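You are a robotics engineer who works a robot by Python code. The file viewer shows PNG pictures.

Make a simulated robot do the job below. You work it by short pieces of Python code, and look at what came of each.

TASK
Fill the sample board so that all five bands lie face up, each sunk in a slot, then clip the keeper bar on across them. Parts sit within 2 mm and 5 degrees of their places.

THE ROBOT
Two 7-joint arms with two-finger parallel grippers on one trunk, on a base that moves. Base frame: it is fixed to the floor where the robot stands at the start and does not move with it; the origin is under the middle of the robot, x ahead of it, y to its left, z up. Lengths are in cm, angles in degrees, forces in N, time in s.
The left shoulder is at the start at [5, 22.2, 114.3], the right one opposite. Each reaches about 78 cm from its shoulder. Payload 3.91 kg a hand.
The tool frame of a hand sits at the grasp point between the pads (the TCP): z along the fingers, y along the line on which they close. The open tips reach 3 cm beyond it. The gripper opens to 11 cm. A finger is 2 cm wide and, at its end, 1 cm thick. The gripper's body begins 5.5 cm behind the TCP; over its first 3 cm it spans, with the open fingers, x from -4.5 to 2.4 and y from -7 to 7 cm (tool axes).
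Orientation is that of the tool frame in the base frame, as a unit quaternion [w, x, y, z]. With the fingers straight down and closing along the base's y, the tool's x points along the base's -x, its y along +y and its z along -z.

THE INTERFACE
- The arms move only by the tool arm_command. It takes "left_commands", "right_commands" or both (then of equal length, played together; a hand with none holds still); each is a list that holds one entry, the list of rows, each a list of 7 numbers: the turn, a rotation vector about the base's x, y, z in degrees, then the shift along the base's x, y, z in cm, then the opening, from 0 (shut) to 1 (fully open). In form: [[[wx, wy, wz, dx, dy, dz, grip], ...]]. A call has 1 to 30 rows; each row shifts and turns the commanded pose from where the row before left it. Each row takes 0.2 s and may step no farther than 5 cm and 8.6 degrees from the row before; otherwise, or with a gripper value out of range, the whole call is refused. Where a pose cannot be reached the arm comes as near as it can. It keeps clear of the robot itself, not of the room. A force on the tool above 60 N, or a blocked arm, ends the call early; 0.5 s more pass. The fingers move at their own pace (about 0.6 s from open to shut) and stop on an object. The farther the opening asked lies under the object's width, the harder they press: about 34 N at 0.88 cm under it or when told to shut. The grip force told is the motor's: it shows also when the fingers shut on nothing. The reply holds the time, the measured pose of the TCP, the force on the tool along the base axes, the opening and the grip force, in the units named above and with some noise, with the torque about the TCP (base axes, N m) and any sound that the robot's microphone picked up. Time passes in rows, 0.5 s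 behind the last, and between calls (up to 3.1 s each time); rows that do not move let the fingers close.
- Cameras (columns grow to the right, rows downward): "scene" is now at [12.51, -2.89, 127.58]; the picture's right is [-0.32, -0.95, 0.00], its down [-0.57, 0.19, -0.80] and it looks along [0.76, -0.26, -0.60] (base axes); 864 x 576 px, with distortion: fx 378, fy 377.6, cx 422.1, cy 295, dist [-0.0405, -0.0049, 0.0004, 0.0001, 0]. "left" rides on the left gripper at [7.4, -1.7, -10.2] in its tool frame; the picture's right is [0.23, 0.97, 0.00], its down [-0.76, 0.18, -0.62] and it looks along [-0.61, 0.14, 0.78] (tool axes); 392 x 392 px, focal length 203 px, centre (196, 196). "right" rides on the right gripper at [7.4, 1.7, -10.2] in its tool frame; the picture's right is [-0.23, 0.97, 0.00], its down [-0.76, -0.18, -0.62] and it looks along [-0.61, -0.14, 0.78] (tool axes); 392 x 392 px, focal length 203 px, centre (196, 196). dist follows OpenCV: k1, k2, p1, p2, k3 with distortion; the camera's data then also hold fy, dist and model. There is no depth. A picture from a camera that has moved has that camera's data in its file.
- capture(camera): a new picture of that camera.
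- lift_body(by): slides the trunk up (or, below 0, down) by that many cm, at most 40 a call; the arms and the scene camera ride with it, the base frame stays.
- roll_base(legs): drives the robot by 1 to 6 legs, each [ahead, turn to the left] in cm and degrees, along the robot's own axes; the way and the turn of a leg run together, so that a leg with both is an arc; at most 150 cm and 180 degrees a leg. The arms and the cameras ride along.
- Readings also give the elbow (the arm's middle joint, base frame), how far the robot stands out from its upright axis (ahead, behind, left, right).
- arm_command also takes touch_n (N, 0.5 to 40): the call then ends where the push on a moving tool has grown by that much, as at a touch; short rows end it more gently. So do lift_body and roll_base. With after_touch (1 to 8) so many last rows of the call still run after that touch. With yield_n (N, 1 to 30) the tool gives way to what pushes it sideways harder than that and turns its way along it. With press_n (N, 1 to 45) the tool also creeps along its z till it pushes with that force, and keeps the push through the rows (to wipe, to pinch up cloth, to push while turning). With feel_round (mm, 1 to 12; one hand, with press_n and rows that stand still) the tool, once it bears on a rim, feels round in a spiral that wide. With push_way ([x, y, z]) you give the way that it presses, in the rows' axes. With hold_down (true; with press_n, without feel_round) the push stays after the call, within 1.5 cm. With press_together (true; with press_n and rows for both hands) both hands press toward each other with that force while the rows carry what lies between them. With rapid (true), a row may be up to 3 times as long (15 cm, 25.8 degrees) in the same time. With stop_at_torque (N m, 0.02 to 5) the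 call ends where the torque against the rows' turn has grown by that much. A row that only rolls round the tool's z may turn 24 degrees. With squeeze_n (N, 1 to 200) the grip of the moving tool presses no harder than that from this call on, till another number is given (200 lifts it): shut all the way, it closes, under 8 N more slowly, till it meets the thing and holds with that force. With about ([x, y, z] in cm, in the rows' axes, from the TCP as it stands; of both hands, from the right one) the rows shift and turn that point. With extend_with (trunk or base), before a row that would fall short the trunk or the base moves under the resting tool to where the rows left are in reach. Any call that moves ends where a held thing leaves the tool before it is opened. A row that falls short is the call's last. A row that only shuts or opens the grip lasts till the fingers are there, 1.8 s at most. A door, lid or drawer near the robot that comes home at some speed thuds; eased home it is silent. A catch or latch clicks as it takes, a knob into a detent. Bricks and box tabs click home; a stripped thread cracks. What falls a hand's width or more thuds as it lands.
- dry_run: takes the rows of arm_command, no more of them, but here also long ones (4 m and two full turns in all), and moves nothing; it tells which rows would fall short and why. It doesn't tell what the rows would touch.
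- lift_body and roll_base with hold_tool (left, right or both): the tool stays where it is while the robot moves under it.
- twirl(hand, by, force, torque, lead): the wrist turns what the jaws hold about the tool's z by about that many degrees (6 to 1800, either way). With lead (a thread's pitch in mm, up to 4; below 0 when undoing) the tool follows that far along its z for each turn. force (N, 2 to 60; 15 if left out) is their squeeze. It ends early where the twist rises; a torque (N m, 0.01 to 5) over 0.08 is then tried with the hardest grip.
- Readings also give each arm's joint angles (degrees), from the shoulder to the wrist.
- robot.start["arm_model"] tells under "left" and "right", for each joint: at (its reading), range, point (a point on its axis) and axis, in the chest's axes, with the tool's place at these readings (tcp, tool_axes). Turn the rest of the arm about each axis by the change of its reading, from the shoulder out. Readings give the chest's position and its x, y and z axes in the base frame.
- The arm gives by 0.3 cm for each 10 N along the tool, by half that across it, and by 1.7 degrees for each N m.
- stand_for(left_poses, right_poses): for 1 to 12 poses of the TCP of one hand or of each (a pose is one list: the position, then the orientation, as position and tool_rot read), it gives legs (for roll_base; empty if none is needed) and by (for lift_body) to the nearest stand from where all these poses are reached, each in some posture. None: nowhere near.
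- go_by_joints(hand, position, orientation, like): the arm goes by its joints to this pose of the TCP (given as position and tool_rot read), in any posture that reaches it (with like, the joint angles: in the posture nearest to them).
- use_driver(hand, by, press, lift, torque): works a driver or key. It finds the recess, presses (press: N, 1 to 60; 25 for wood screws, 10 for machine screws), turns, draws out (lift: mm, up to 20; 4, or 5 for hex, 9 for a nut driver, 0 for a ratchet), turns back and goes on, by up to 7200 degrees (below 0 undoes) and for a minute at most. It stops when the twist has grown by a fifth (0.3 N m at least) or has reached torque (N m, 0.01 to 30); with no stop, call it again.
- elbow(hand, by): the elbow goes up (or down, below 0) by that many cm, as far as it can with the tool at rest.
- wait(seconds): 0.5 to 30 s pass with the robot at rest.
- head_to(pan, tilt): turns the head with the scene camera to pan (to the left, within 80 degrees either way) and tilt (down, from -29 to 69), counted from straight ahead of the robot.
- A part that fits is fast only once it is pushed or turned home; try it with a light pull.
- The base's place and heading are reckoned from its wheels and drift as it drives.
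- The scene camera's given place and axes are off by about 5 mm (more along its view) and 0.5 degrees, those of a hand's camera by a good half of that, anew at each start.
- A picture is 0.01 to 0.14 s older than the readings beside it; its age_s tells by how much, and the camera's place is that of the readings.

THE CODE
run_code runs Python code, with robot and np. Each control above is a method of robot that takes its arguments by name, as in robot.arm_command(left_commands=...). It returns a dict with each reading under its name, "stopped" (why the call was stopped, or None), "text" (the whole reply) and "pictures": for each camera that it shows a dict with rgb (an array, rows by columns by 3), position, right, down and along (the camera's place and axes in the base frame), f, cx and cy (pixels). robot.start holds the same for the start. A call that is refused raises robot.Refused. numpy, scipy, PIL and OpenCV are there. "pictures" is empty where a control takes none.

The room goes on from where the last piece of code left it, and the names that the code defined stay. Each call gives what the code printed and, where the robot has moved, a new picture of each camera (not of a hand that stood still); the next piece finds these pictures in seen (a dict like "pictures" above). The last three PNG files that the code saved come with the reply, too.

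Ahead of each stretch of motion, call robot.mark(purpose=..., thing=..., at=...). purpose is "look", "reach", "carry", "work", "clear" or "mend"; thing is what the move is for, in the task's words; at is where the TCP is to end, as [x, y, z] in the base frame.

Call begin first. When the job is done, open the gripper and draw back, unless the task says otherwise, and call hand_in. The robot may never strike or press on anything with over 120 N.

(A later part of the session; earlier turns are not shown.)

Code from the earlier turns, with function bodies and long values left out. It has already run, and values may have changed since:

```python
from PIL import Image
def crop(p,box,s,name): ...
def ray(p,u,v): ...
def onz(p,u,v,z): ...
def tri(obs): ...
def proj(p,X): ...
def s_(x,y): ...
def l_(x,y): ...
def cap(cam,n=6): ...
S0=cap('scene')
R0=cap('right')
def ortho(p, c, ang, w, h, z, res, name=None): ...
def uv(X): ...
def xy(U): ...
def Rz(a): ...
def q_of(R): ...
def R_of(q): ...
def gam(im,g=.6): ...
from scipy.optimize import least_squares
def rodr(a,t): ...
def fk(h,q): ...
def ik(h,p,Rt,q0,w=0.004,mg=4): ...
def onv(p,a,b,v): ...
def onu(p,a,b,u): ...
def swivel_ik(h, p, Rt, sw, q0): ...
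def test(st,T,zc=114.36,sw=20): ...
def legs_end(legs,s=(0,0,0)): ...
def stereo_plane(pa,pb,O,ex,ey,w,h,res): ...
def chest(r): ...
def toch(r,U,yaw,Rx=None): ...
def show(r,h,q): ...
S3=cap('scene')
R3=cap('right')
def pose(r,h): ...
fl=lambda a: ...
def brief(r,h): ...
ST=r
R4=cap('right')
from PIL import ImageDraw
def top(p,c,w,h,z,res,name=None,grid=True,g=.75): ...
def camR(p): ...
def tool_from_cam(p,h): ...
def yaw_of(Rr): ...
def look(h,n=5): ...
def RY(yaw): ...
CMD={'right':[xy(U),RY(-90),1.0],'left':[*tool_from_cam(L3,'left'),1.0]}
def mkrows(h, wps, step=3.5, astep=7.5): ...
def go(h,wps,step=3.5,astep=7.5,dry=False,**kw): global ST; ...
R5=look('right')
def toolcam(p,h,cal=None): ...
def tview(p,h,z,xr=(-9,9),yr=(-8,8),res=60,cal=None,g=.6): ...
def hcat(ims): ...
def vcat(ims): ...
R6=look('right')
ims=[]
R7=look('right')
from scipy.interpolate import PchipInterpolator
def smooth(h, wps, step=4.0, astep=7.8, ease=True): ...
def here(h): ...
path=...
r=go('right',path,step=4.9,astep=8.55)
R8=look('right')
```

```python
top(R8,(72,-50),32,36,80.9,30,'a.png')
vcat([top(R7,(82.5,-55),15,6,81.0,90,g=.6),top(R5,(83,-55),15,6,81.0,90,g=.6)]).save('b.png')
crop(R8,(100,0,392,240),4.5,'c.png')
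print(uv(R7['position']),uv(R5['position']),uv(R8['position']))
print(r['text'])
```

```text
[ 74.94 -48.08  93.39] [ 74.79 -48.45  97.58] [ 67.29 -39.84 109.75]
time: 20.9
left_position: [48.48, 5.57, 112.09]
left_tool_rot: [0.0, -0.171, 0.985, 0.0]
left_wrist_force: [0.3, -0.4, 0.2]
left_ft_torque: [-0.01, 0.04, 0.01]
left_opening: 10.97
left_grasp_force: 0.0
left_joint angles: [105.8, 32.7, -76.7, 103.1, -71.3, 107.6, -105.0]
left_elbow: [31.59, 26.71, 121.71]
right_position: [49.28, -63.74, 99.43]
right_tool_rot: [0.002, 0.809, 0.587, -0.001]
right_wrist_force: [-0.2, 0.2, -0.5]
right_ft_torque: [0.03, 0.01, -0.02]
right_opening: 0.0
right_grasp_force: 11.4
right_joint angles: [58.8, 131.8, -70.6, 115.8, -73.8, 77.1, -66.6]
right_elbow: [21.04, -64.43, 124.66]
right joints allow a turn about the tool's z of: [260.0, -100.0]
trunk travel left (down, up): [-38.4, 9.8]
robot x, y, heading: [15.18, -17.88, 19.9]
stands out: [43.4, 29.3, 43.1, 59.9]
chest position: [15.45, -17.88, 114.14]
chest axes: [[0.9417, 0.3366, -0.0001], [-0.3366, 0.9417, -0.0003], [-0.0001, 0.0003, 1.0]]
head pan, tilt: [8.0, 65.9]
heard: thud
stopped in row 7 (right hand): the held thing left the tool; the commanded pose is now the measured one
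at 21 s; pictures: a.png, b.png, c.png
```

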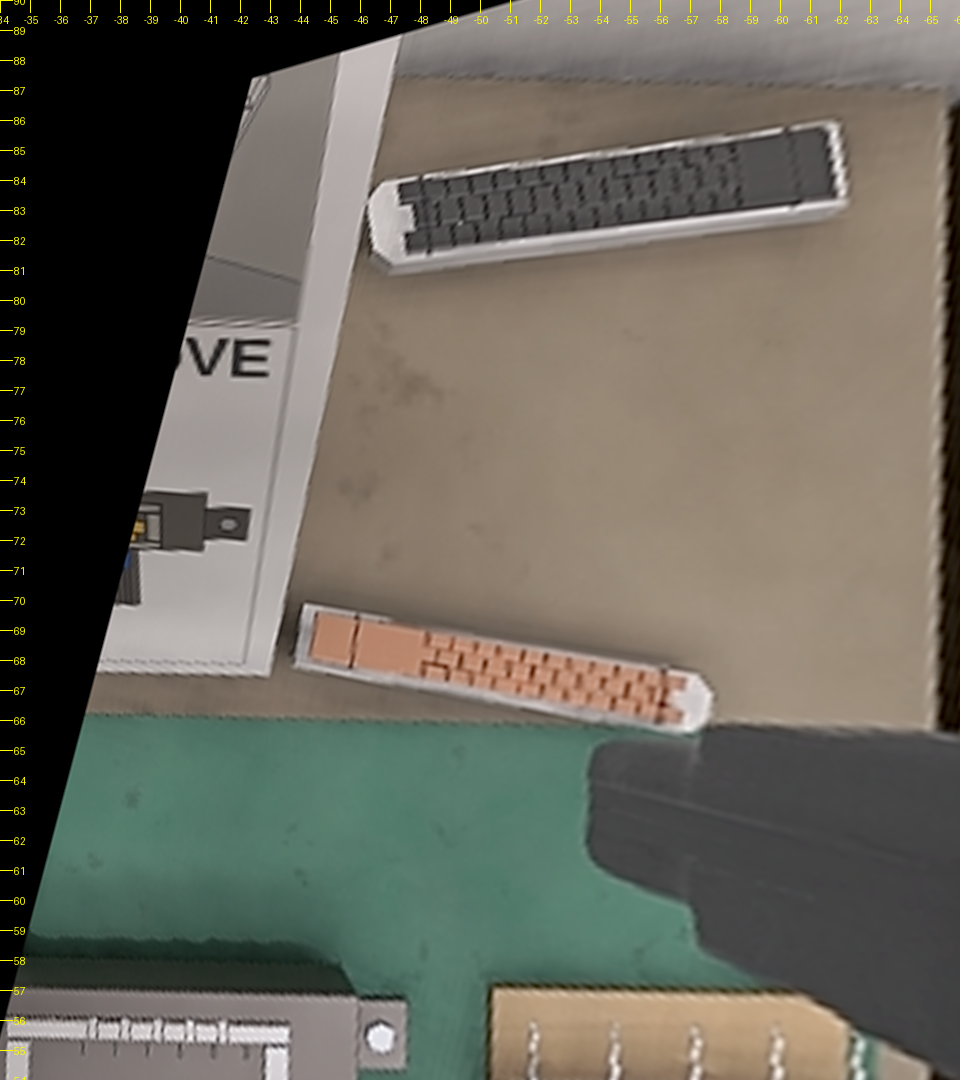

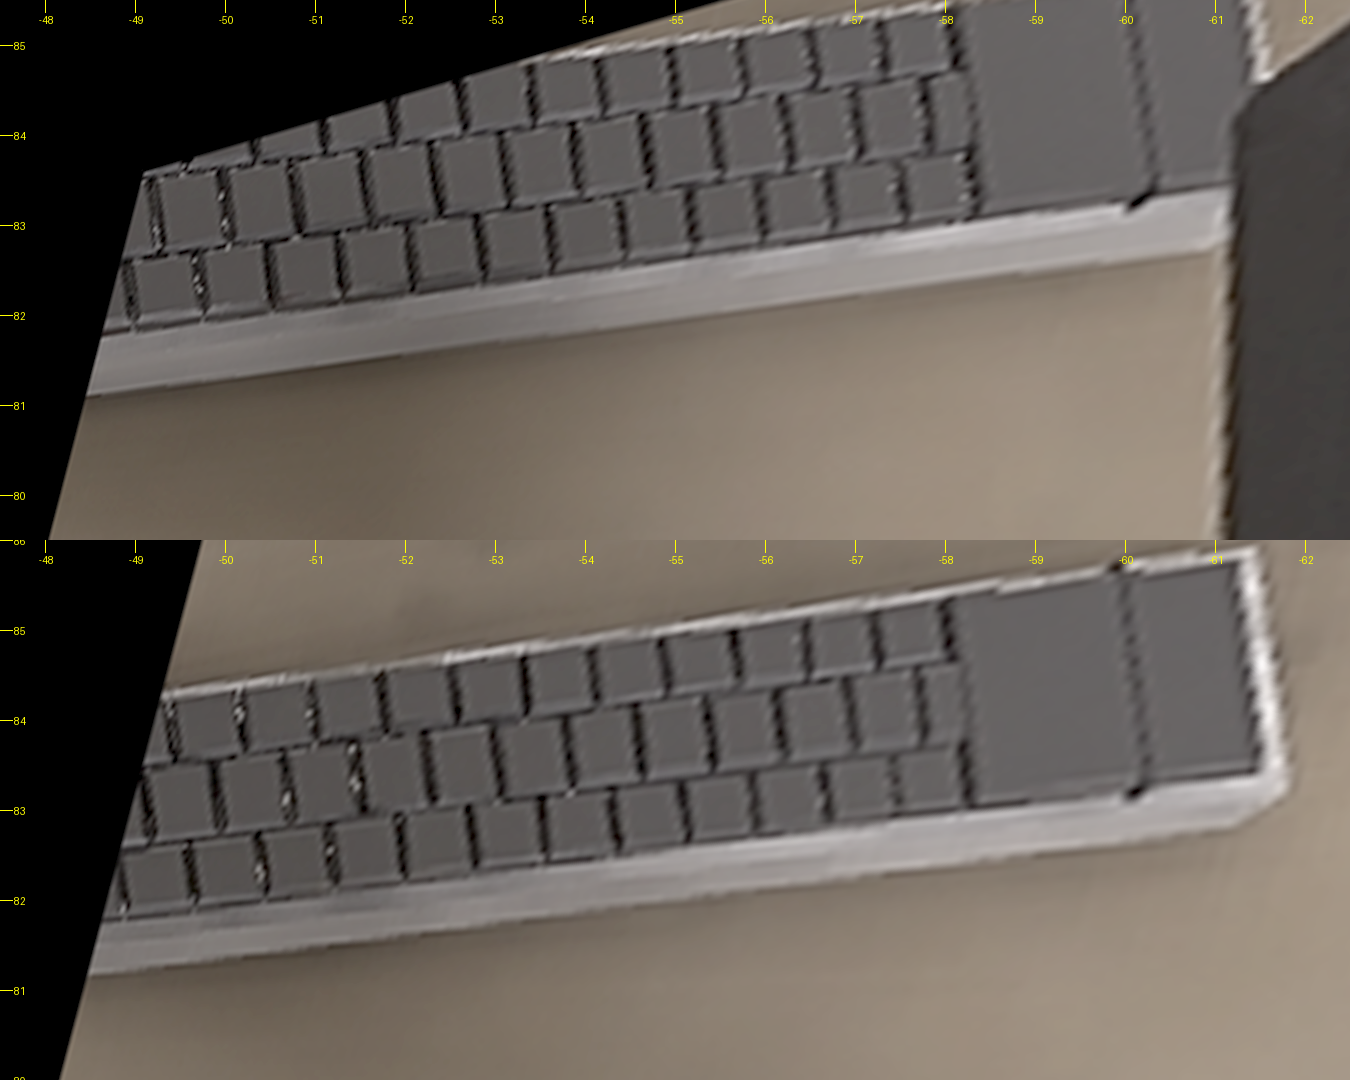

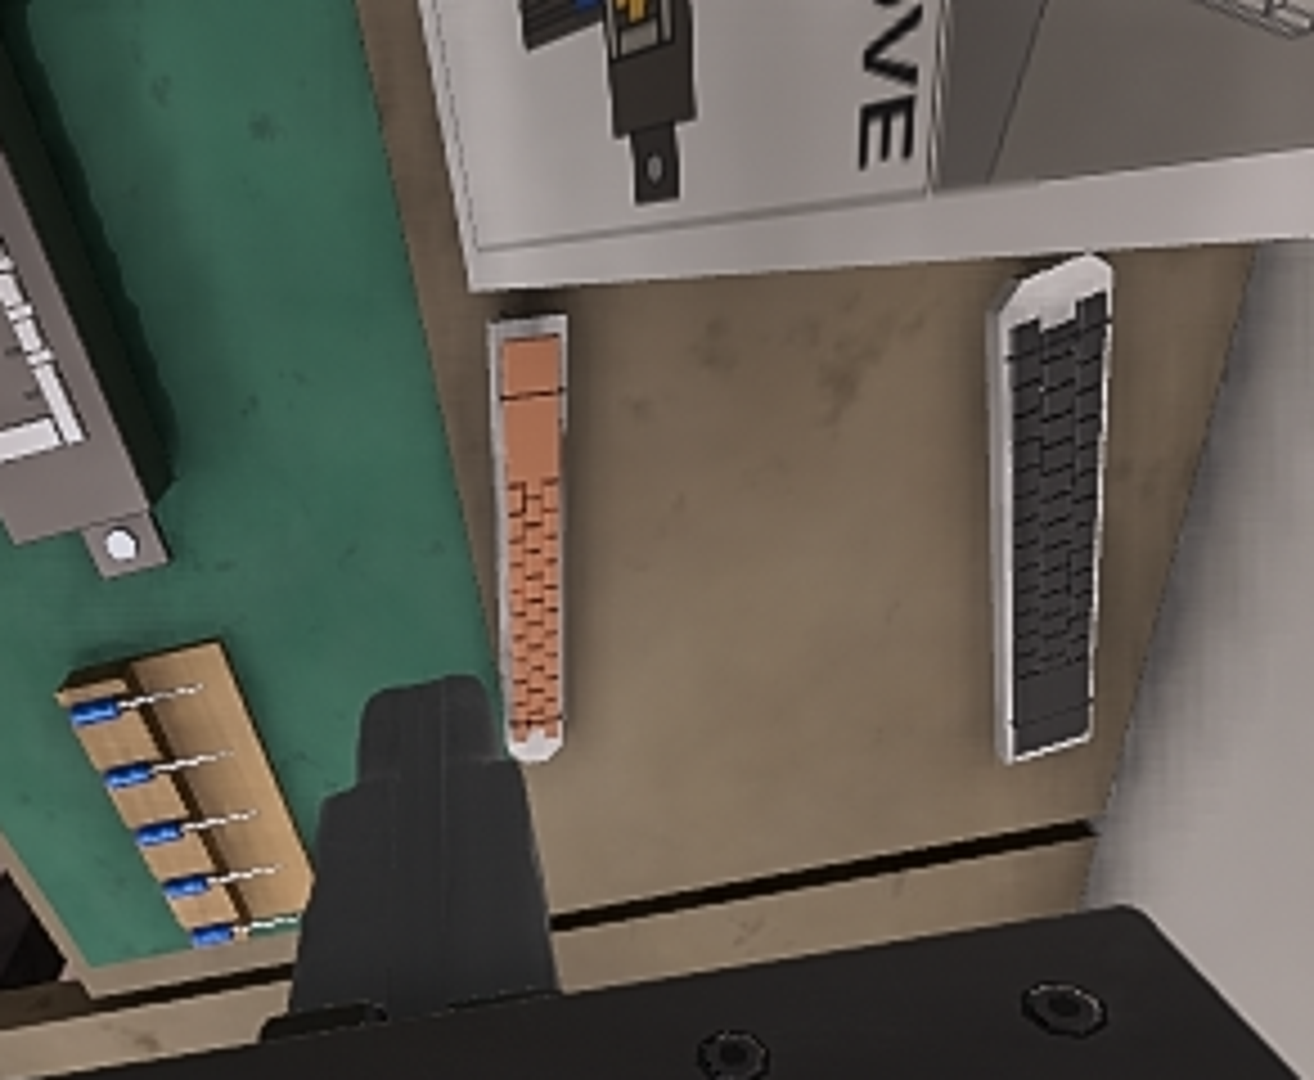

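```python
im=Image.fromarray(gam(S0['f32'],.6)).crop((460,0,864,400)).resize((1212,1200),Image.BICUBIC);d=ImageDraw.Draw(im)
def box(d,p,C,M,lo,hi,off,s,col):
    import itertools
    cs=list(itertools.product(*zip(lo,hi)))
    for a,b in itertools.combinations(cs,2):
        if sum(x!=y for x,y in zip(a,b))==1:
            A=(proj(p,C+M@np.array(a))+.5-off)*s;B=(proj(p,C+M@np.array(b))+.5-off)*s;d.line([tuple(A),tuple(B)],fill=col)
box(d,S0,R0['position'],camR(R0),(-1.4,-1.4,-2.6),(1.4,1.4,0),np.array([460,0]),3,'yellow')
t0=tool_from_cam(R0,'right')
box(d,S0,t0[0],t0[1].as_matrix(),(-2.4,-6,-10.5),(2.4,6,-5.5),np.array([460,0]),3,'cyan')
box(d,S0,t0[0],t0[1].as_matrix(),(-1,5.5,-5),(1,6.5,3),np.array([460,0]),3,'red')
box(d,S0,t0[0],t0[1].as_matrix(),(-1,-6.5,-5),(1,-5.5,3),np.array([460,0]),3,'red')
im.save('a.png')
crop(R3,(0,60,240,260),4,'b.png');crop(S3,(590,0,864,300),3.5,'c.png')
```

```text
at 21 s; pictures: a.png, b.png, c.png
```

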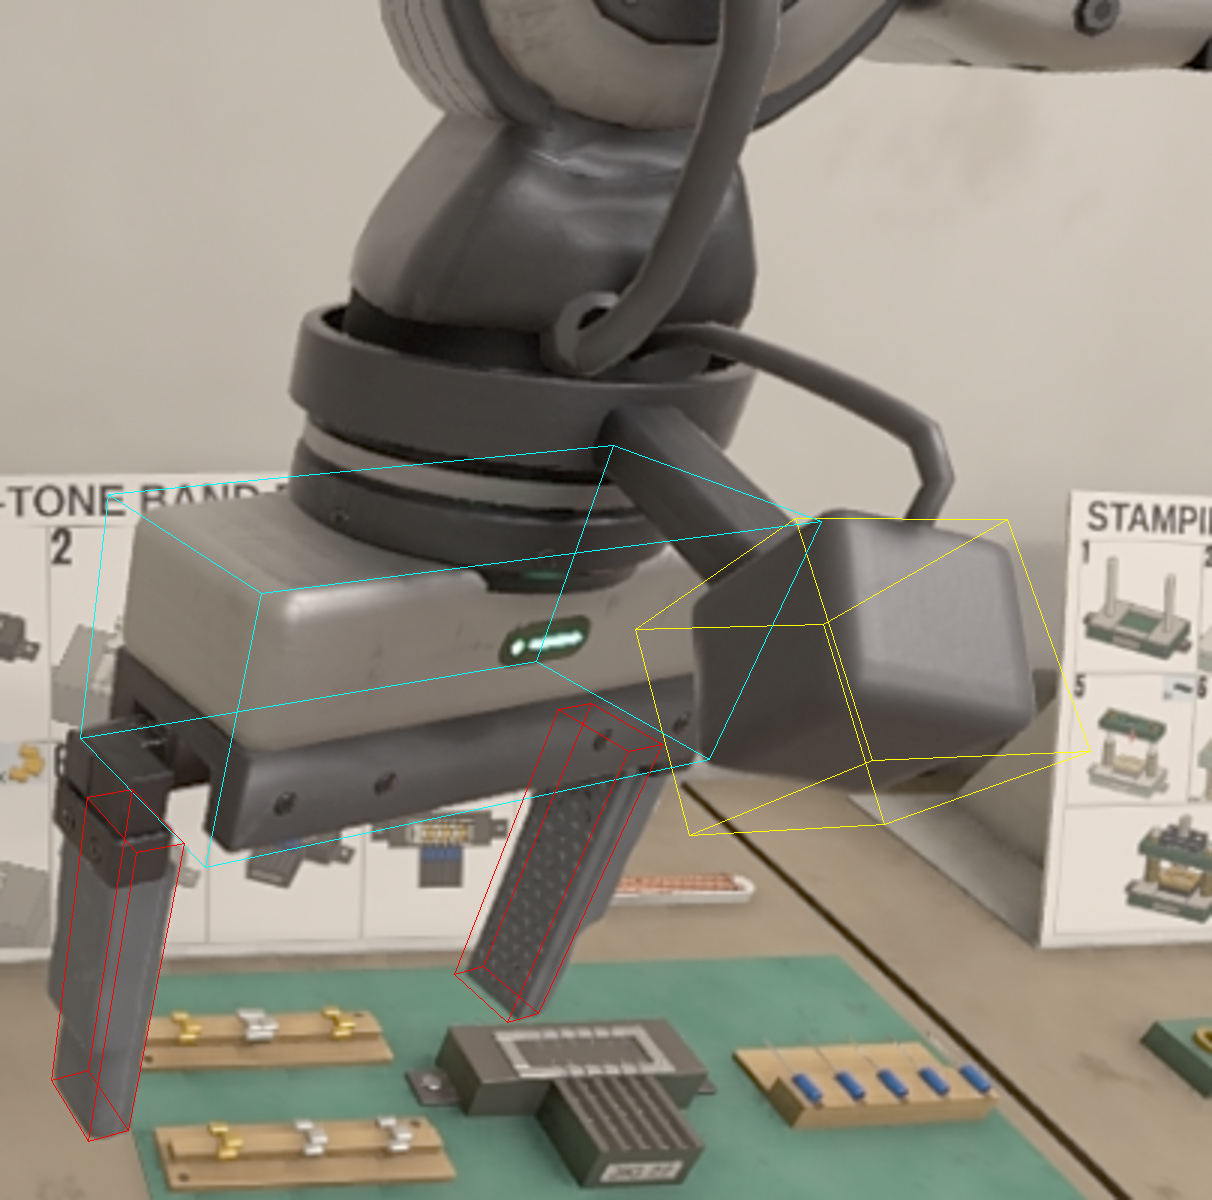

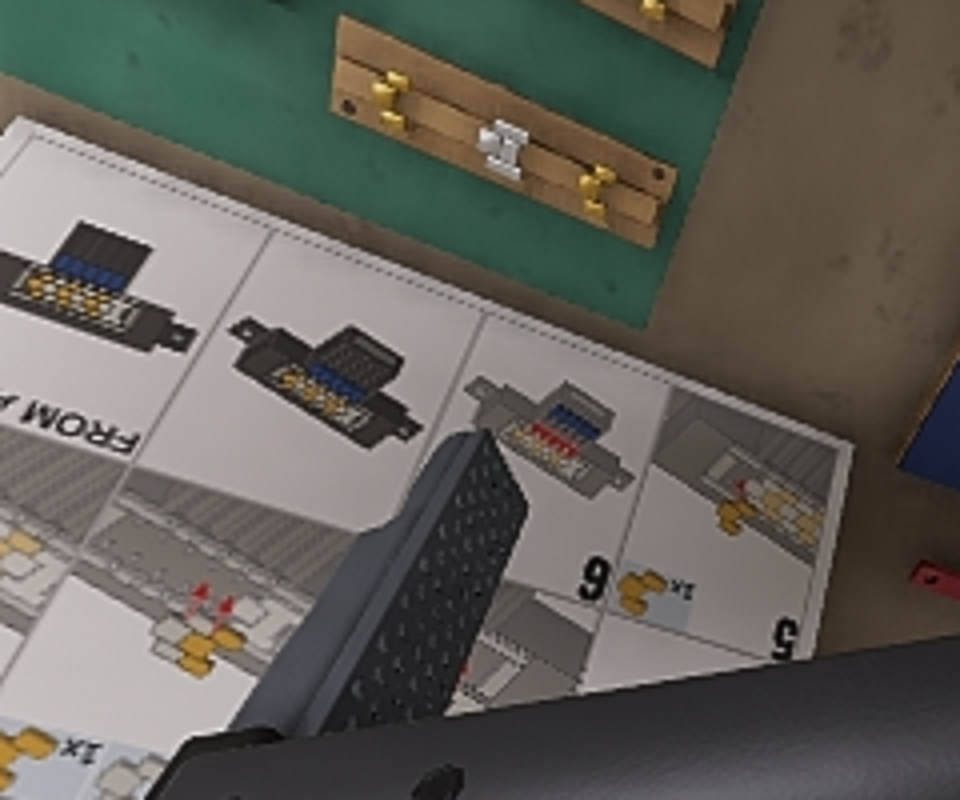

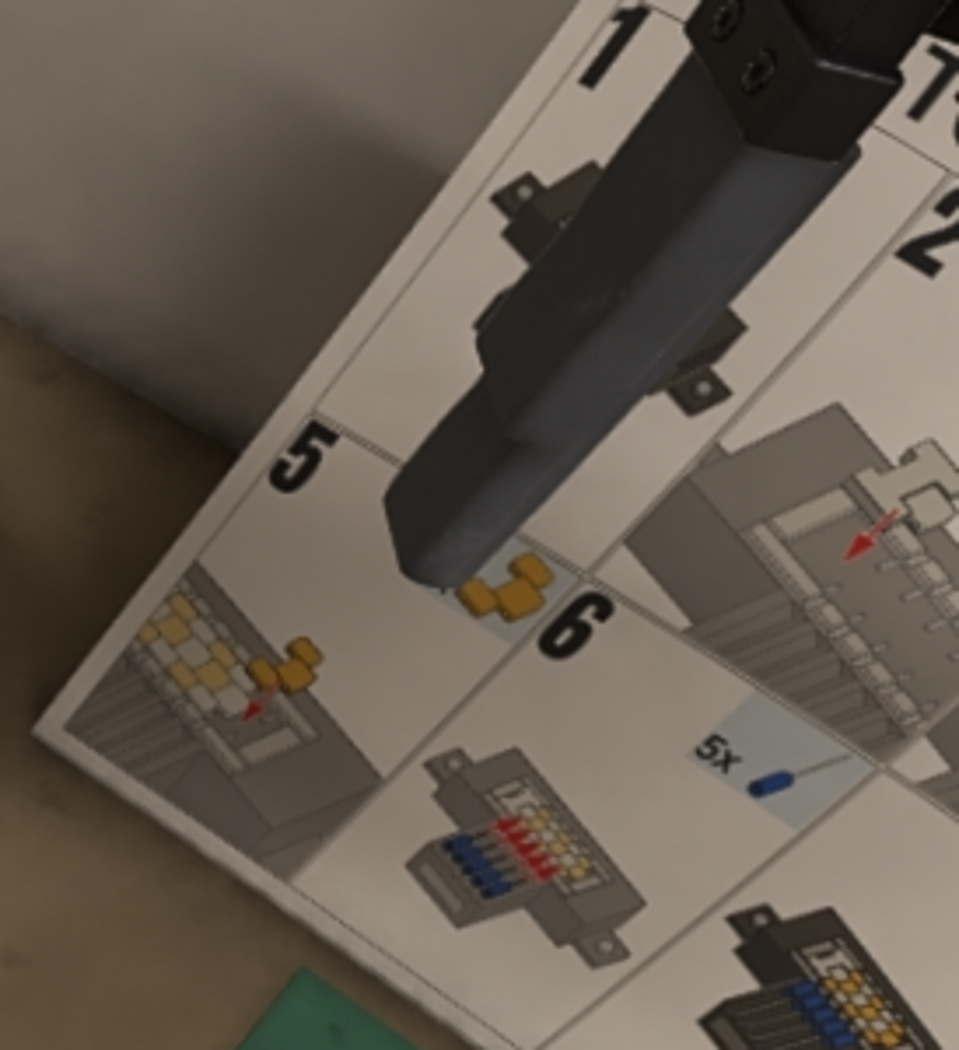

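```python
A,e=tri([(R3,606/4-.5,60+605/4-.5),(S3,590+580/3.5-.5,578/3.5-.5)]);print(uv(A),e)
B,e=tri([(R3,20/4-.5,60+116/4-.5),(R8,100+470/4.5-.5,291/4.5-.5)]);print('corner',uv(B),e)
o,d1=ray(R3,606/4-.5,60+605/4-.5);_,d2=ray(R3,131/4-.5,60+462/4-.5);n=np.cross(d1,d2)
o8,d8=ray(R8,100+933/4.5-.5,190/4.5-.5);print('mid line',uv(o8+d8*((o-o8)@n)/(d8@n)))
top(R3,(58,-28),40,24,82,25,'a.png');
```

```text
[ 73.64 -12.05  93.4 ] [0.16948387750721616, 0.16948387750718236]
corner [ 67.44 -43.05  80.22] [0.07034618677613151, 0.07034618677611891]
mid line [ 74.75 -42.32  91.76]
at 21 s; pictures: a.png
```

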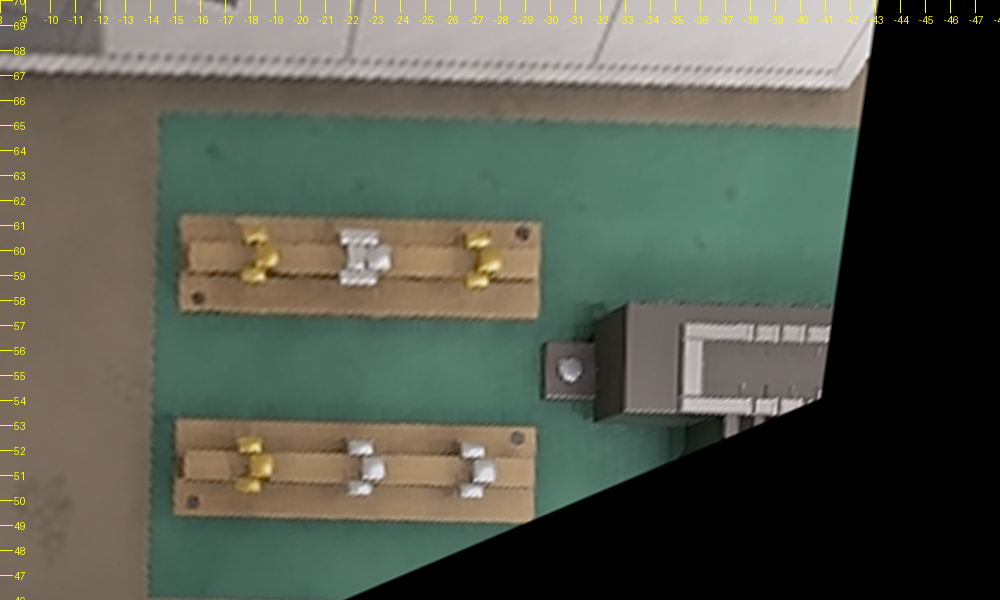

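```python
robot.mark(purpose="mend",thing="copper band",at=fl(xy((68.2,-50.9,83.05))))
r=go('right',[((66.5,-49.8,92),-93,4.2),((67.9,-50.9,85.8),-94,4.2)],squeeze_n=200)
R9=look('right')
top(R9,(68,-51),20,10,80.8,60,'a.png');
```

```text
right t 22.4 stopped None uvz [ 68.03 -51.08  86.01] yaw -93.86 zax [-0.005, -0.003, -1.0] F [0.5, 0.4, 0.0] T [-0.03, 0.01, 0.0] open 4.2 gf 0.0 
   q [59.0, 118.6, -93.9, 102.3, -81.0, 56.9, -69.4] elbow [ 44.55 -55.84 120.45] chest [15.46, -17.9, 114.13]
   >> right joints allow a turn about the tool's z of: [340.0, -100.0]
  cam-tool right [ 68.12 -51.    86.06] yaw -93.87 zax [-0.0029, -0.0041, -1.0]
at 22 s; pictures: scene, right, a.png
```

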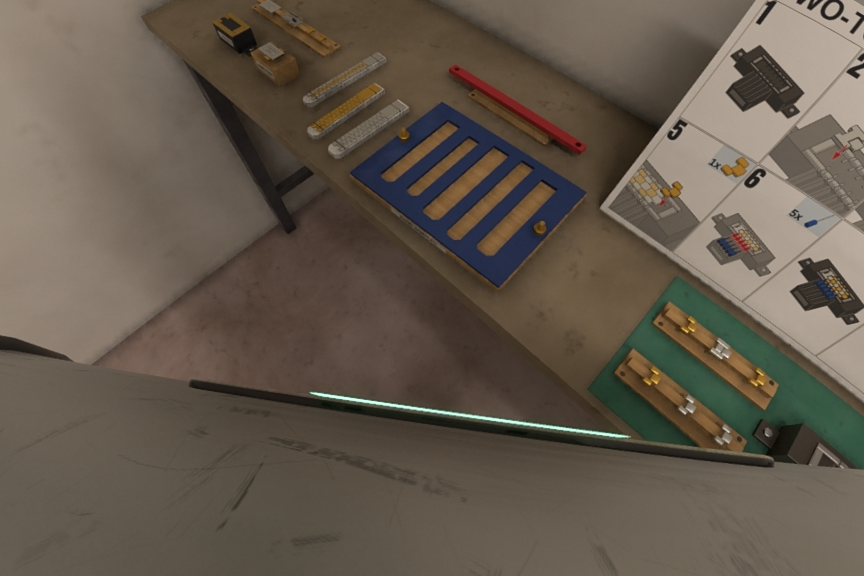

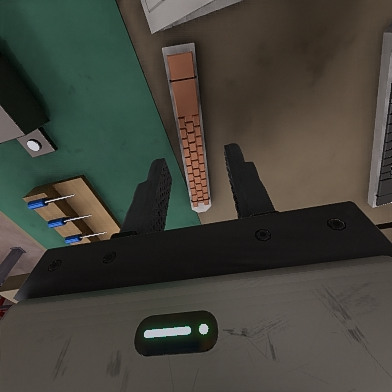

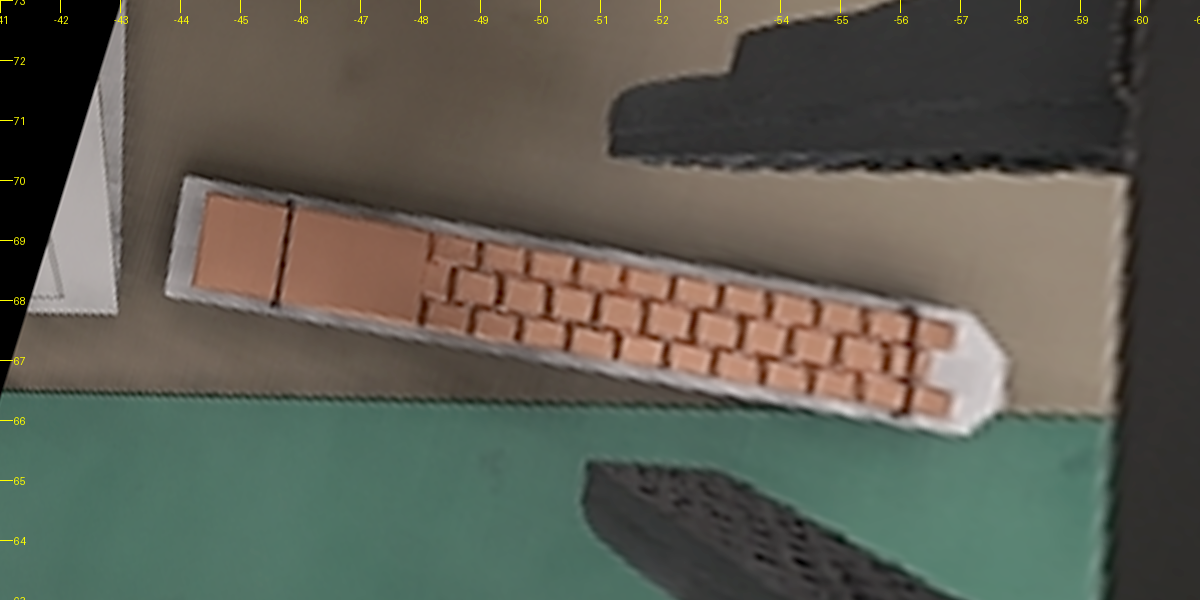

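```python
def sync(h,p):
    a,Ra=pose(ST,h);CMD[h][0]=(a+p['tool'][0])/2
sync('right',R9)
r=go('right',[((68.25,-50.9,83.35),-93,3.8,2),((68.5,-50.9,83.35),-92,2.5,2),((68.5,-50.9,83.03),None,2.5,2),((68.5,-50.9,83.03),None,0)])
Ra=look('right')
r=go('right',[((68.0,-50.9,85.2),None,0,3)])
Rb=look('right')
r=robot.wait(seconds=1.0);brief(r,'right')
Rc=look('right')
vcat([tview(p,'right',2.2,(-7,9),(-2.2,2.2),80) for p in (Ra,Rb,Rc)]).save('a.png')
```

```text
right t 24.1 stopped None uvz [ 68.38 -50.83  82.97] yaw -91.98 zax [0.002, -0.001, -1.0] F [-0.6, 0.1, 5.1] T [0.04, -0.01, 0.0] open 1.89 gf 34.2 
   q [58.3, 114.6, -98.0, 99.6, -81.4, 51.8, -70.7] elbow [ 46.14 -55.3  119.66] chest [15.43, -17.88, 114.13]
   >> right joints allow a turn about the tool's z of: [240.0, -100.0]
  cam-tool right [ 68.38 -50.74  83.02] yaw -92.10 zax [0.0021, -0.0005, -1.0]
right t 25.2 stopped None uvz [ 67.86 -50.69  84.93] yaw -91.89 zax [-0.005, -0.004, -1.0] F [0.8, 0.1, -0.9] T [0.03, 0.02, -0.01] open 1.89 gf 34.0 
   q [57.9, 117.8, -94.9, 102.4, -81.1, 54.6, -70.7] elbow [ 44.85 -56.07 120.54] chest [15.47, -17.93, 114.12]
   >> right joints allow a turn about the tool's z of: [350.0, -100.0]
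  cam-tool right [ 67.75 -50.72  85.05] yaw -91.99 zax [-0.0023, -0.0002, -1.0]
right t 26.2 stopped None uvz [ 67.87 -50.71  84.94] yaw -91.89 zax [-0.005, -0.004, -1.0] F [0.2, 0.0, -0.2] T [0.05, -0.03, -0.01] open 1.89 gf 34.4 
   q [57.9, 117.8, -94.9, 102.4, -81.1, 54.6, -70.7] elbow [ 44.85 -56.07 120.54] chest [15.46, -17.92, 114.12]
   >> left_mean force: [-0.09, -0.16, -0.1]
   >> right_mean force: [-0.01, 0.06, -0.66]
  cam-tool right [ 67.76 -50.73  85.06] yaw -92.02 zax [-0.0017, -0.0004, -1.0]
at 26 s; pictures: scene, right, a.png
```

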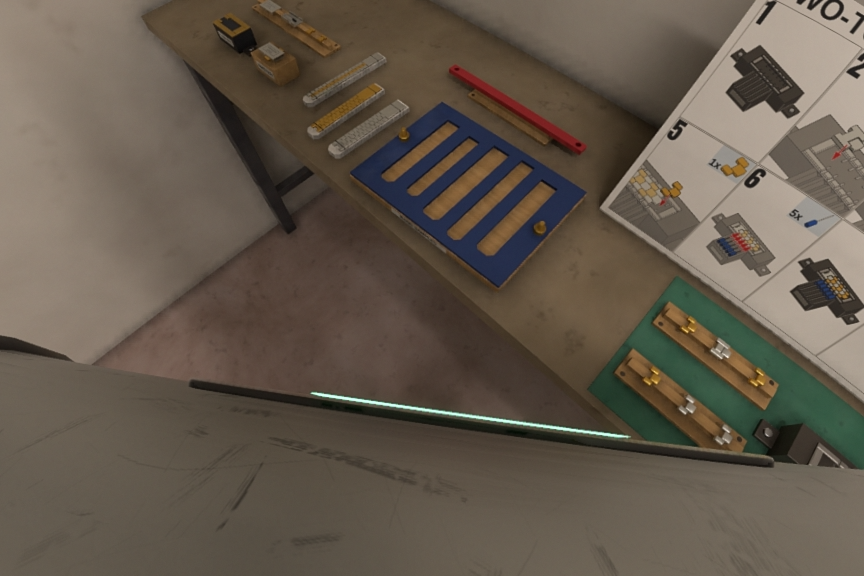

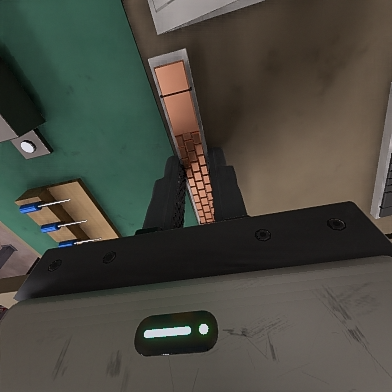

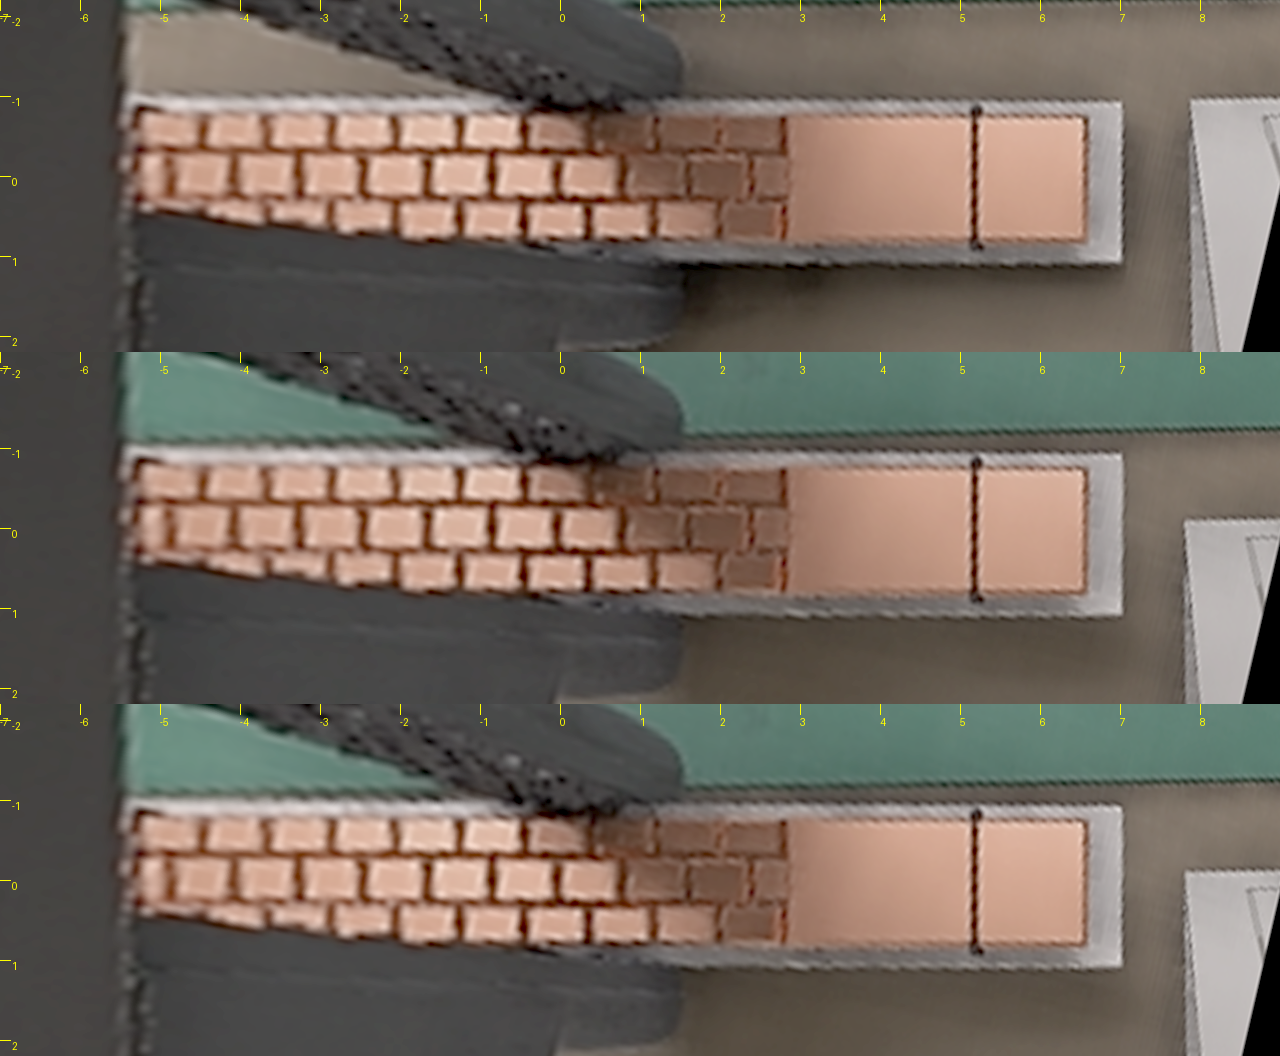

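```python
robot.mark(purpose="carry",thing="copper band",at=fl(xy((58.1,19.3,84.4))))
sync('right',Rc)
path=smooth('right',[(here('right'),-92,0),((65.3,-48.5,87.5),-92,0),((64.2,-40,88.7),-92,0),((64,-16,89),-94,0),((62,-4,89.3),-120,0),((59.3,7,89.3),-155,0),((58.1,15.5,88.5),-178.3,0)],step=3.6)
print(len(path))
rows,_=mkrows('right',path,4.9,8.55)
dr=robot.dry_run(right_commands=[rows])['text'];print(dr)
if dr.startswith('every row'):
    r=go('right',path,step=4.9,astep=8.55)
    R10=look('right')
    top(R10,(59,15),30,24,81.3,42,'a.png')
    tview(R10,'right',2.2,(-7,9),(-2.2,2.2),80).save('b.png')
```

```text
23
every row is in reach
right t 31.2 stopped None uvz [57.98 15.54 88.39] yaw 181.91 zax [0.001, 0.008, -1.0] F [0.2, 0.0, -0.5] T [0.0, 0.0, 0.01] open 1.89 gf 33.8 
   q [68.3, 8.1, -71.7, 76.8, -114.8, 98.3, 97.6] elbow [ 60.74 -13.12 103.95] chest [15.46, -17.91, 114.09]
   >> right joints allow a turn about the tool's z of: [90.0, -270.0]
  cam-tool right [58.09 15.42 88.42] yaw -178.21 zax [0.0021, 0.0069, -1.0]
at 31 s; pictures: scene, right, a.png, b.png
```

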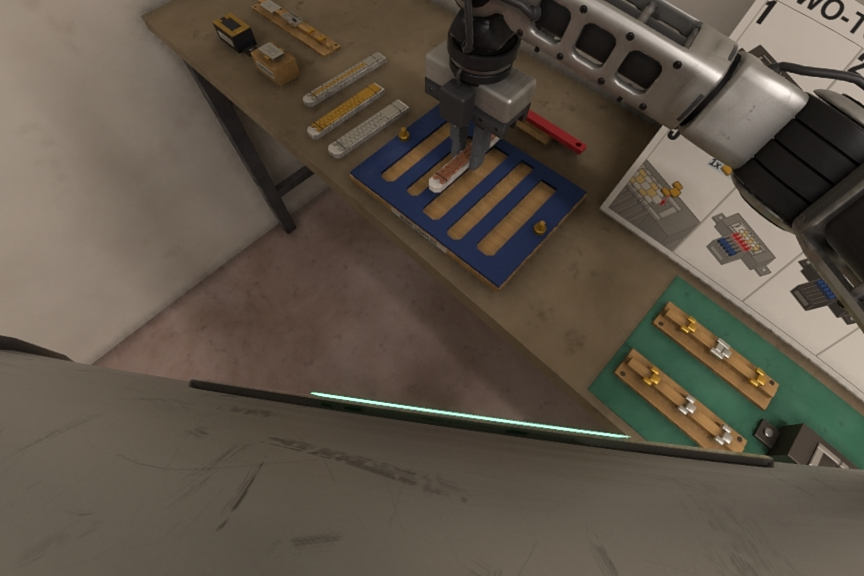

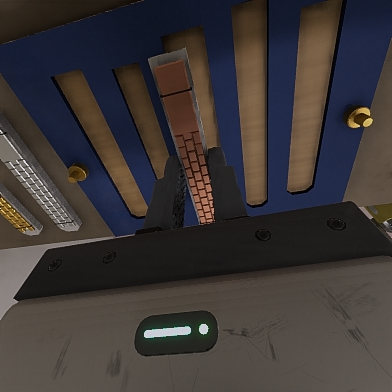

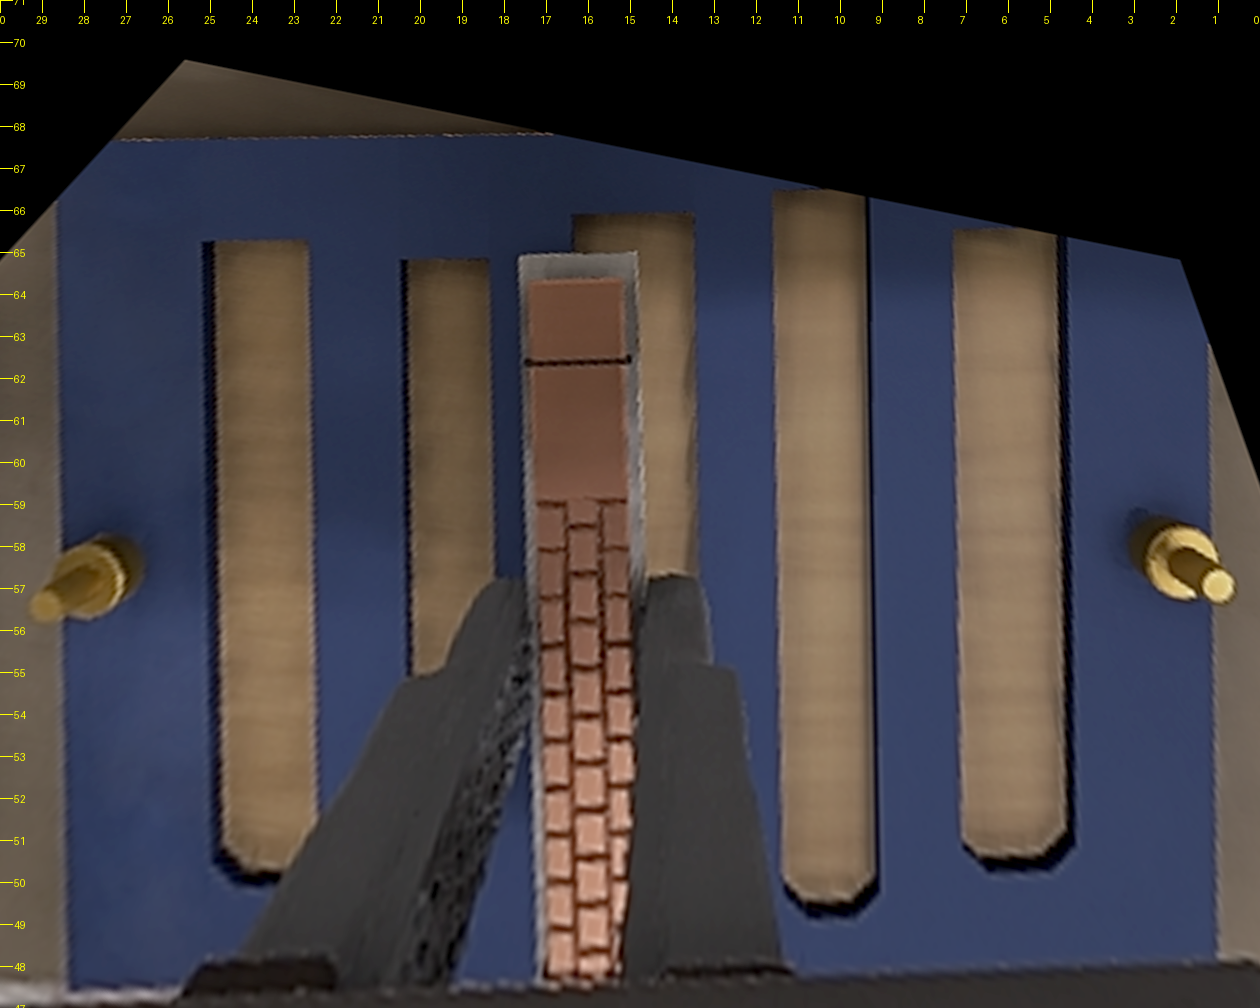

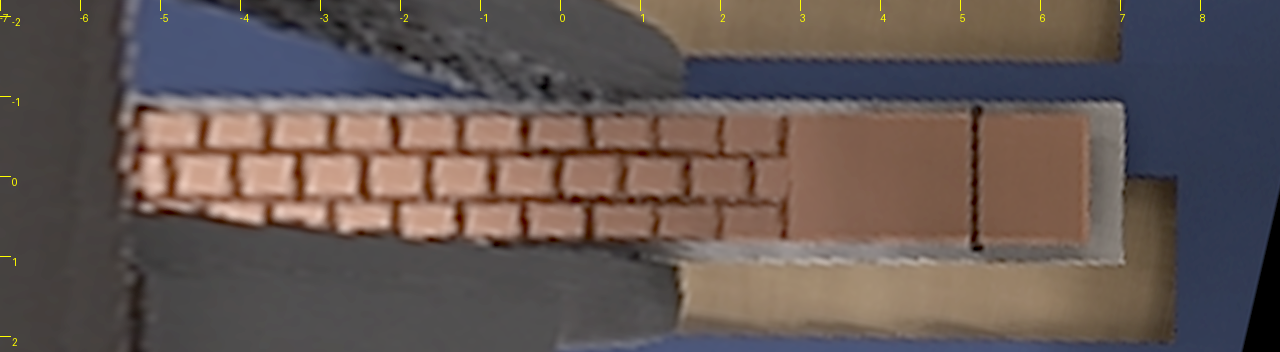

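```python
from scipy.ndimage import map_coordinates
def samp(p,px): return np.stack([map_coordinates(p['f32'][...,c],[px[...,1],px[...,0]],order=1,mode='nearest') for c in range(3)],-1)
BM=dict(pitch=4.49,w=np.array([2.53,2.13,2.93,2.33,2.73]),l=np.array([15.3,14.2,16.2,17.3,15.3]),d=0.4)
def bpt(B,a,b,dz=0.):
    # board frame: a along slots (to square end), b left
    c,s=np.cos(np.radians(B[3])),np.sin(np.radians(B[3]));a=np.asarray(a,float);b=np.asarray(b,float)
    ta,tb=(B[4],B[5]) if len(B)>4 else (0,0)
    U=np.broadcast_arrays(B[0]+c*a-s*b,B[1]+s*a+c*b,B[2]+dz+ta*a+tb*b)
    return np.moveaxis(xy(U),0,-1)
def edge_ab(M,i,k,t):
    b0=(2-i)*M['pitch']
    if k<2: return t,b0+(1,-1)[k]*M['w'][i]/2
    return (1,-1)[k-2]*M['l'][i]/2,b0+t
NRM=[(0,1),(0,-1),(1,0),(-1,0)]
def detect(p,B,M,slots=range(5),rng=.35):
    obs=[];C=uv(p['position']);c,s=np.cos(np.radians(B[3])),np.sin(np.radians(B[3]))
    ca,cb=c*(C[0]-B[0])+s*(C[1]-B[1]),-s*(C[0]-B[0])+c*(C[1]-B[1]);H,W=p['rgb'].shape[:2]
    ss=np.linspace(-rng,rng,57)
    for i in slots:
        for k in range(4):
            ts=np.arange(-M['l'][i]/2+1.2,M['l'][i]/2-.2,.4) if k<2 else np.linspace(-1,1,9)*(M['w'][i]/2-(.25 if k==2 else .8))
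            for t in ts:
                a,b=edge_ab(M,i,k,t);n=NRM[k];low=((ca-a)*n[0]+(cb-b)*n[1])<0
                px=proj(p,bpt(B,a+n[0]*ss,b+n[1]*ss,-M['d']*low))
                if px.min()<1 or px[:,0].max()>W-2 or px[:,1].max()>H-2: continue
                v=samp(p,px);ins=v[:4].mean(0);out=v[-3:].mean(0)
                if not(ins[0]>1.3*ins[2] and ins[0]>30 and out[2]>1.25*out[0] and ins[0]>out[0]+15):continue
                g=-np.gradient(v[:,0]);j=np.argmax(np.convolve(g,np.ones(5),'same'))
                hw=int(np.clip(1.3/np.linalg.norm(px[1]-px[0]),3,14));lo,hi=max(0,j-hw),min(57,j+hw+1);w=np.clip(g[lo:hi],0,None)
                obs.append((i,k,t,low,(px[lo:hi]*w[:,None]).sum(0)/w.sum()))
    return obs
def resid(p,B,M,obs):
    ab=np.array([edge_ab(M,*o[:3]) for o in obs]);low=np.array([o[3] for o in obs]);n=np.array([NRM[o[1]] for o in obs]);q=np.array([o[4] for o in obs])
    A=proj(p,bpt(B,ab[:,0],ab[:,1],-M['d']*low));T=proj(p,bpt(B,ab[:,0]+.1*n[:,1],ab[:,1]-.1*n[:,0],-M['d']*low))-A;T/=np.linalg.norm(T,axis=1)[:,None]
    return (q-A)[:,0]*T[:,1]-(q-A)[:,1]*T[:,0]
B=np.array([57.75,14.8,81.3,.9,0,0])
for it in range(2):
    obs=detect(R10,B,BM)
    def unp(x): return np.array([x[0],x[1],81.3,x[2],x[3],x[4]]),dict(pitch=x[5],w=x[6:11],l=x[11:16],d=.4)
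    s=least_squares(lambda x:resid(R10,*unp(x),obs),np.r_[B[[0,1,3,4,5]],BM['pitch'],BM['w'],BM['l']],loss='soft_l1',f_scale=.2)
    B,BM=unp(s.x);print(len(obs),np.median(abs(s.fun)),B.round(4).tolist(),{k:np.round(v,3).tolist() for k,v in BM.items()})
def drawobs(p,obs,name,s=3):
    im=Image.fromarray(gam(p['f32'])).resize((p['rgb'].shape[1]*s,p['rgb'].shape[0]*s),Image.BICUBIC);d=ImageDraw.Draw(im)
    for o in obs:x,y=(o[4]+.5)*s;d.ellipse([x-1,y-1,x+1,y+1],fill='red')
    im.save(name)
drawobs(R10,obs,'a.png')
```

```text
330 0.07111177945197977 [57.7775, 14.8168, 81.3, 0.8454, -0.0013, 0.0047] {'pitch': 4.482, 'w': [2.487, 2.096, 2.869, 2.316, 2.696], 'l': [15.289, 14.235, 16.287, 17.303, 15.307], 'd': 0.4}
331 0.08127760160604613 [57.7777, 14.8175, 81.3, 0.8468, -0.0015, 0.0044] {'pitch': 4.482, 'w': [2.487, 2.096, 2.877, 2.317, 2.694], 'l': [15.29, 14.248, 16.289, 17.298, 15.304], 'd': 0.4}
at 31 s; pictures: a.png
```

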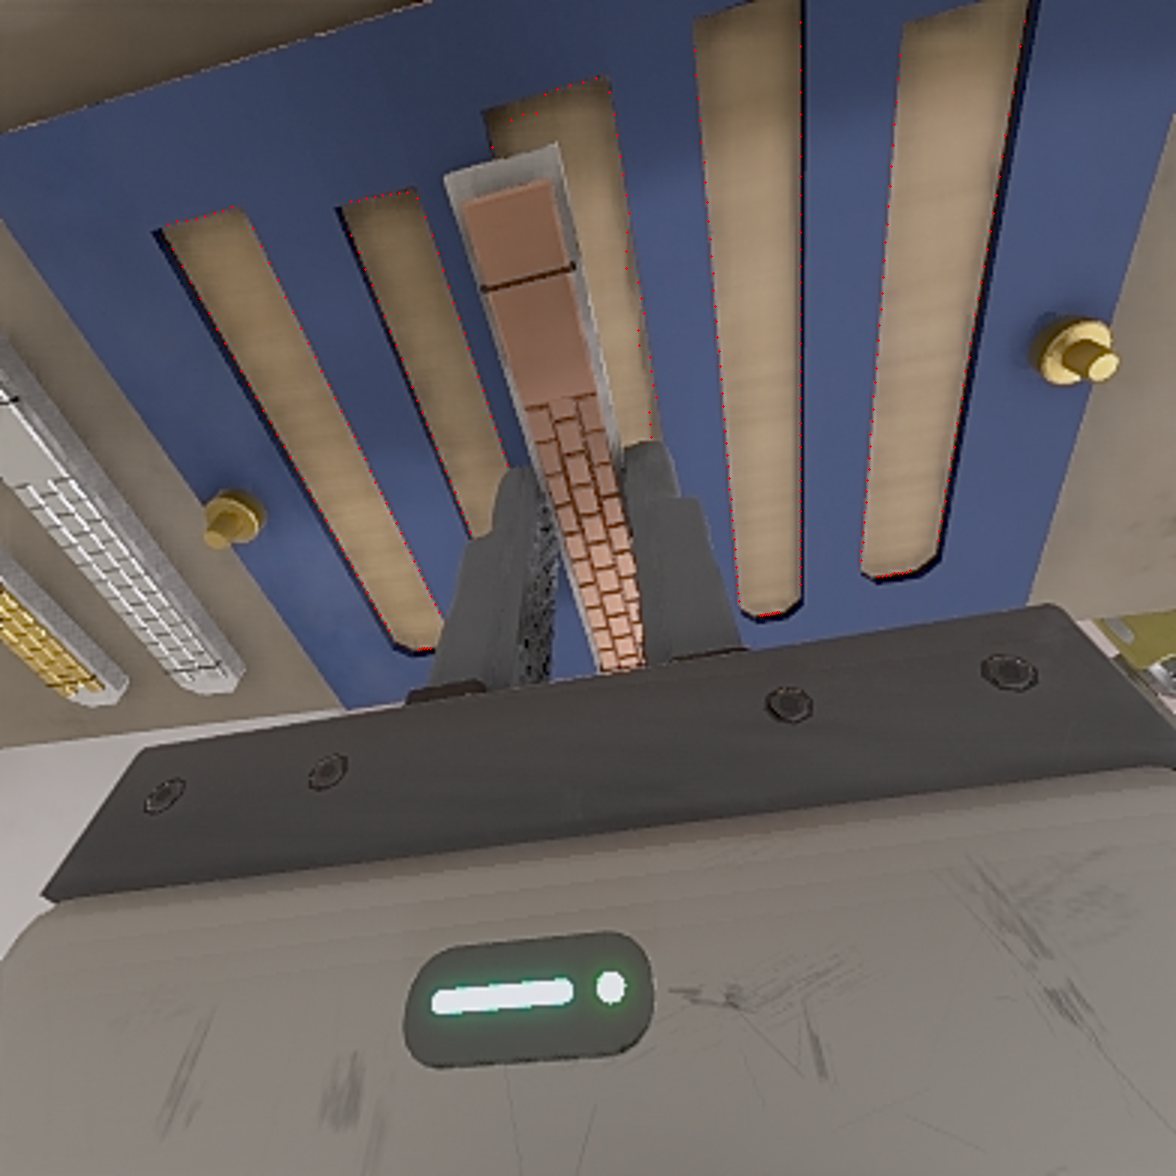

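```python
sync('right',R10)
r=go('right',[((57.85,18.6,86.4),-179.1,0,2),((57.8,19.27,85.1),-179.2,0,2)])
R11=look('right')
def fitB(p,B0,M,slots=range(5),fixz=None,pr=True):
    B=np.array(B0,float)
    for it in range(3):
        obs=detect(p,B,M,slots,rng=.45 if it==0 else .3)
        s=least_squares(lambda x:np.r_[resid(p,x,M,obs),20*x[4:6]],B,loss='soft_l1',f_scale=.2);B=s.x
    if pr:print('  board',len(obs),'res %.2f'%np.median(abs(s.fun)),B.round(4).tolist())
    return B,obs
def intool(p,X): return p['tool'][1].inv().apply(np.asarray(X)-p['tool'][0])
def slot_in_tool(p,B,M,i):
    b=(2-i)*M['pitch'];a=intool(p,bpt(B,M['l'][i]/2,b));c=intool(p,bpt(B,0,b));e=intool(p,bpt(B,-M['l'][i]/2,b))
    print('  slot',i+1,'sq end',a.round(3).tolist(),'mid',c.round(3).tolist(),'round end',e.round(3).tolist());return a,c,e
B11,obs=fitB(R11,B,BM)
slot_in_tool(R11,B11,BM,1)
drawobs(R11,obs,'a.png')
tview(R11,'right',2.2,(-7,9),(-2.2,2.2),90).save('b.png')
```

```text
right t 32.5 stopped None uvz [57.87 19.35 85.2 ] yaw 180.99 zax [0.003, -0.004, -1.0] F [-0.6, 0.6, -0.6] T [-0.03, 0.01, -0.04] open 1.89 gf 34.0 
   q [68.1, -0.4, -74.0, 61.7, -117.0, 93.0, 93.5] elbow [ 58.19  -9.6  103.58] chest [15.46, -17.92, 114.09]
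   >> right joints allow a turn about the tool's z of: [80.0, -270.0]
  cam-tool right [57.71 19.31 85.22] yaw -179.03 zax [0.0056, -0.0036, -1.0]
  board 242 res 0.18 [57.5541, 14.8691, 81.347, 0.8988, 0.0025, 0.0053]
  slot 2 sq end [6.878, -0.048, 3.872] mid [-0.246, -0.057, 3.851] round end [-7.37, -0.066, 3.829]
at 32 s; pictures: scene, right, a.png, b.png
```

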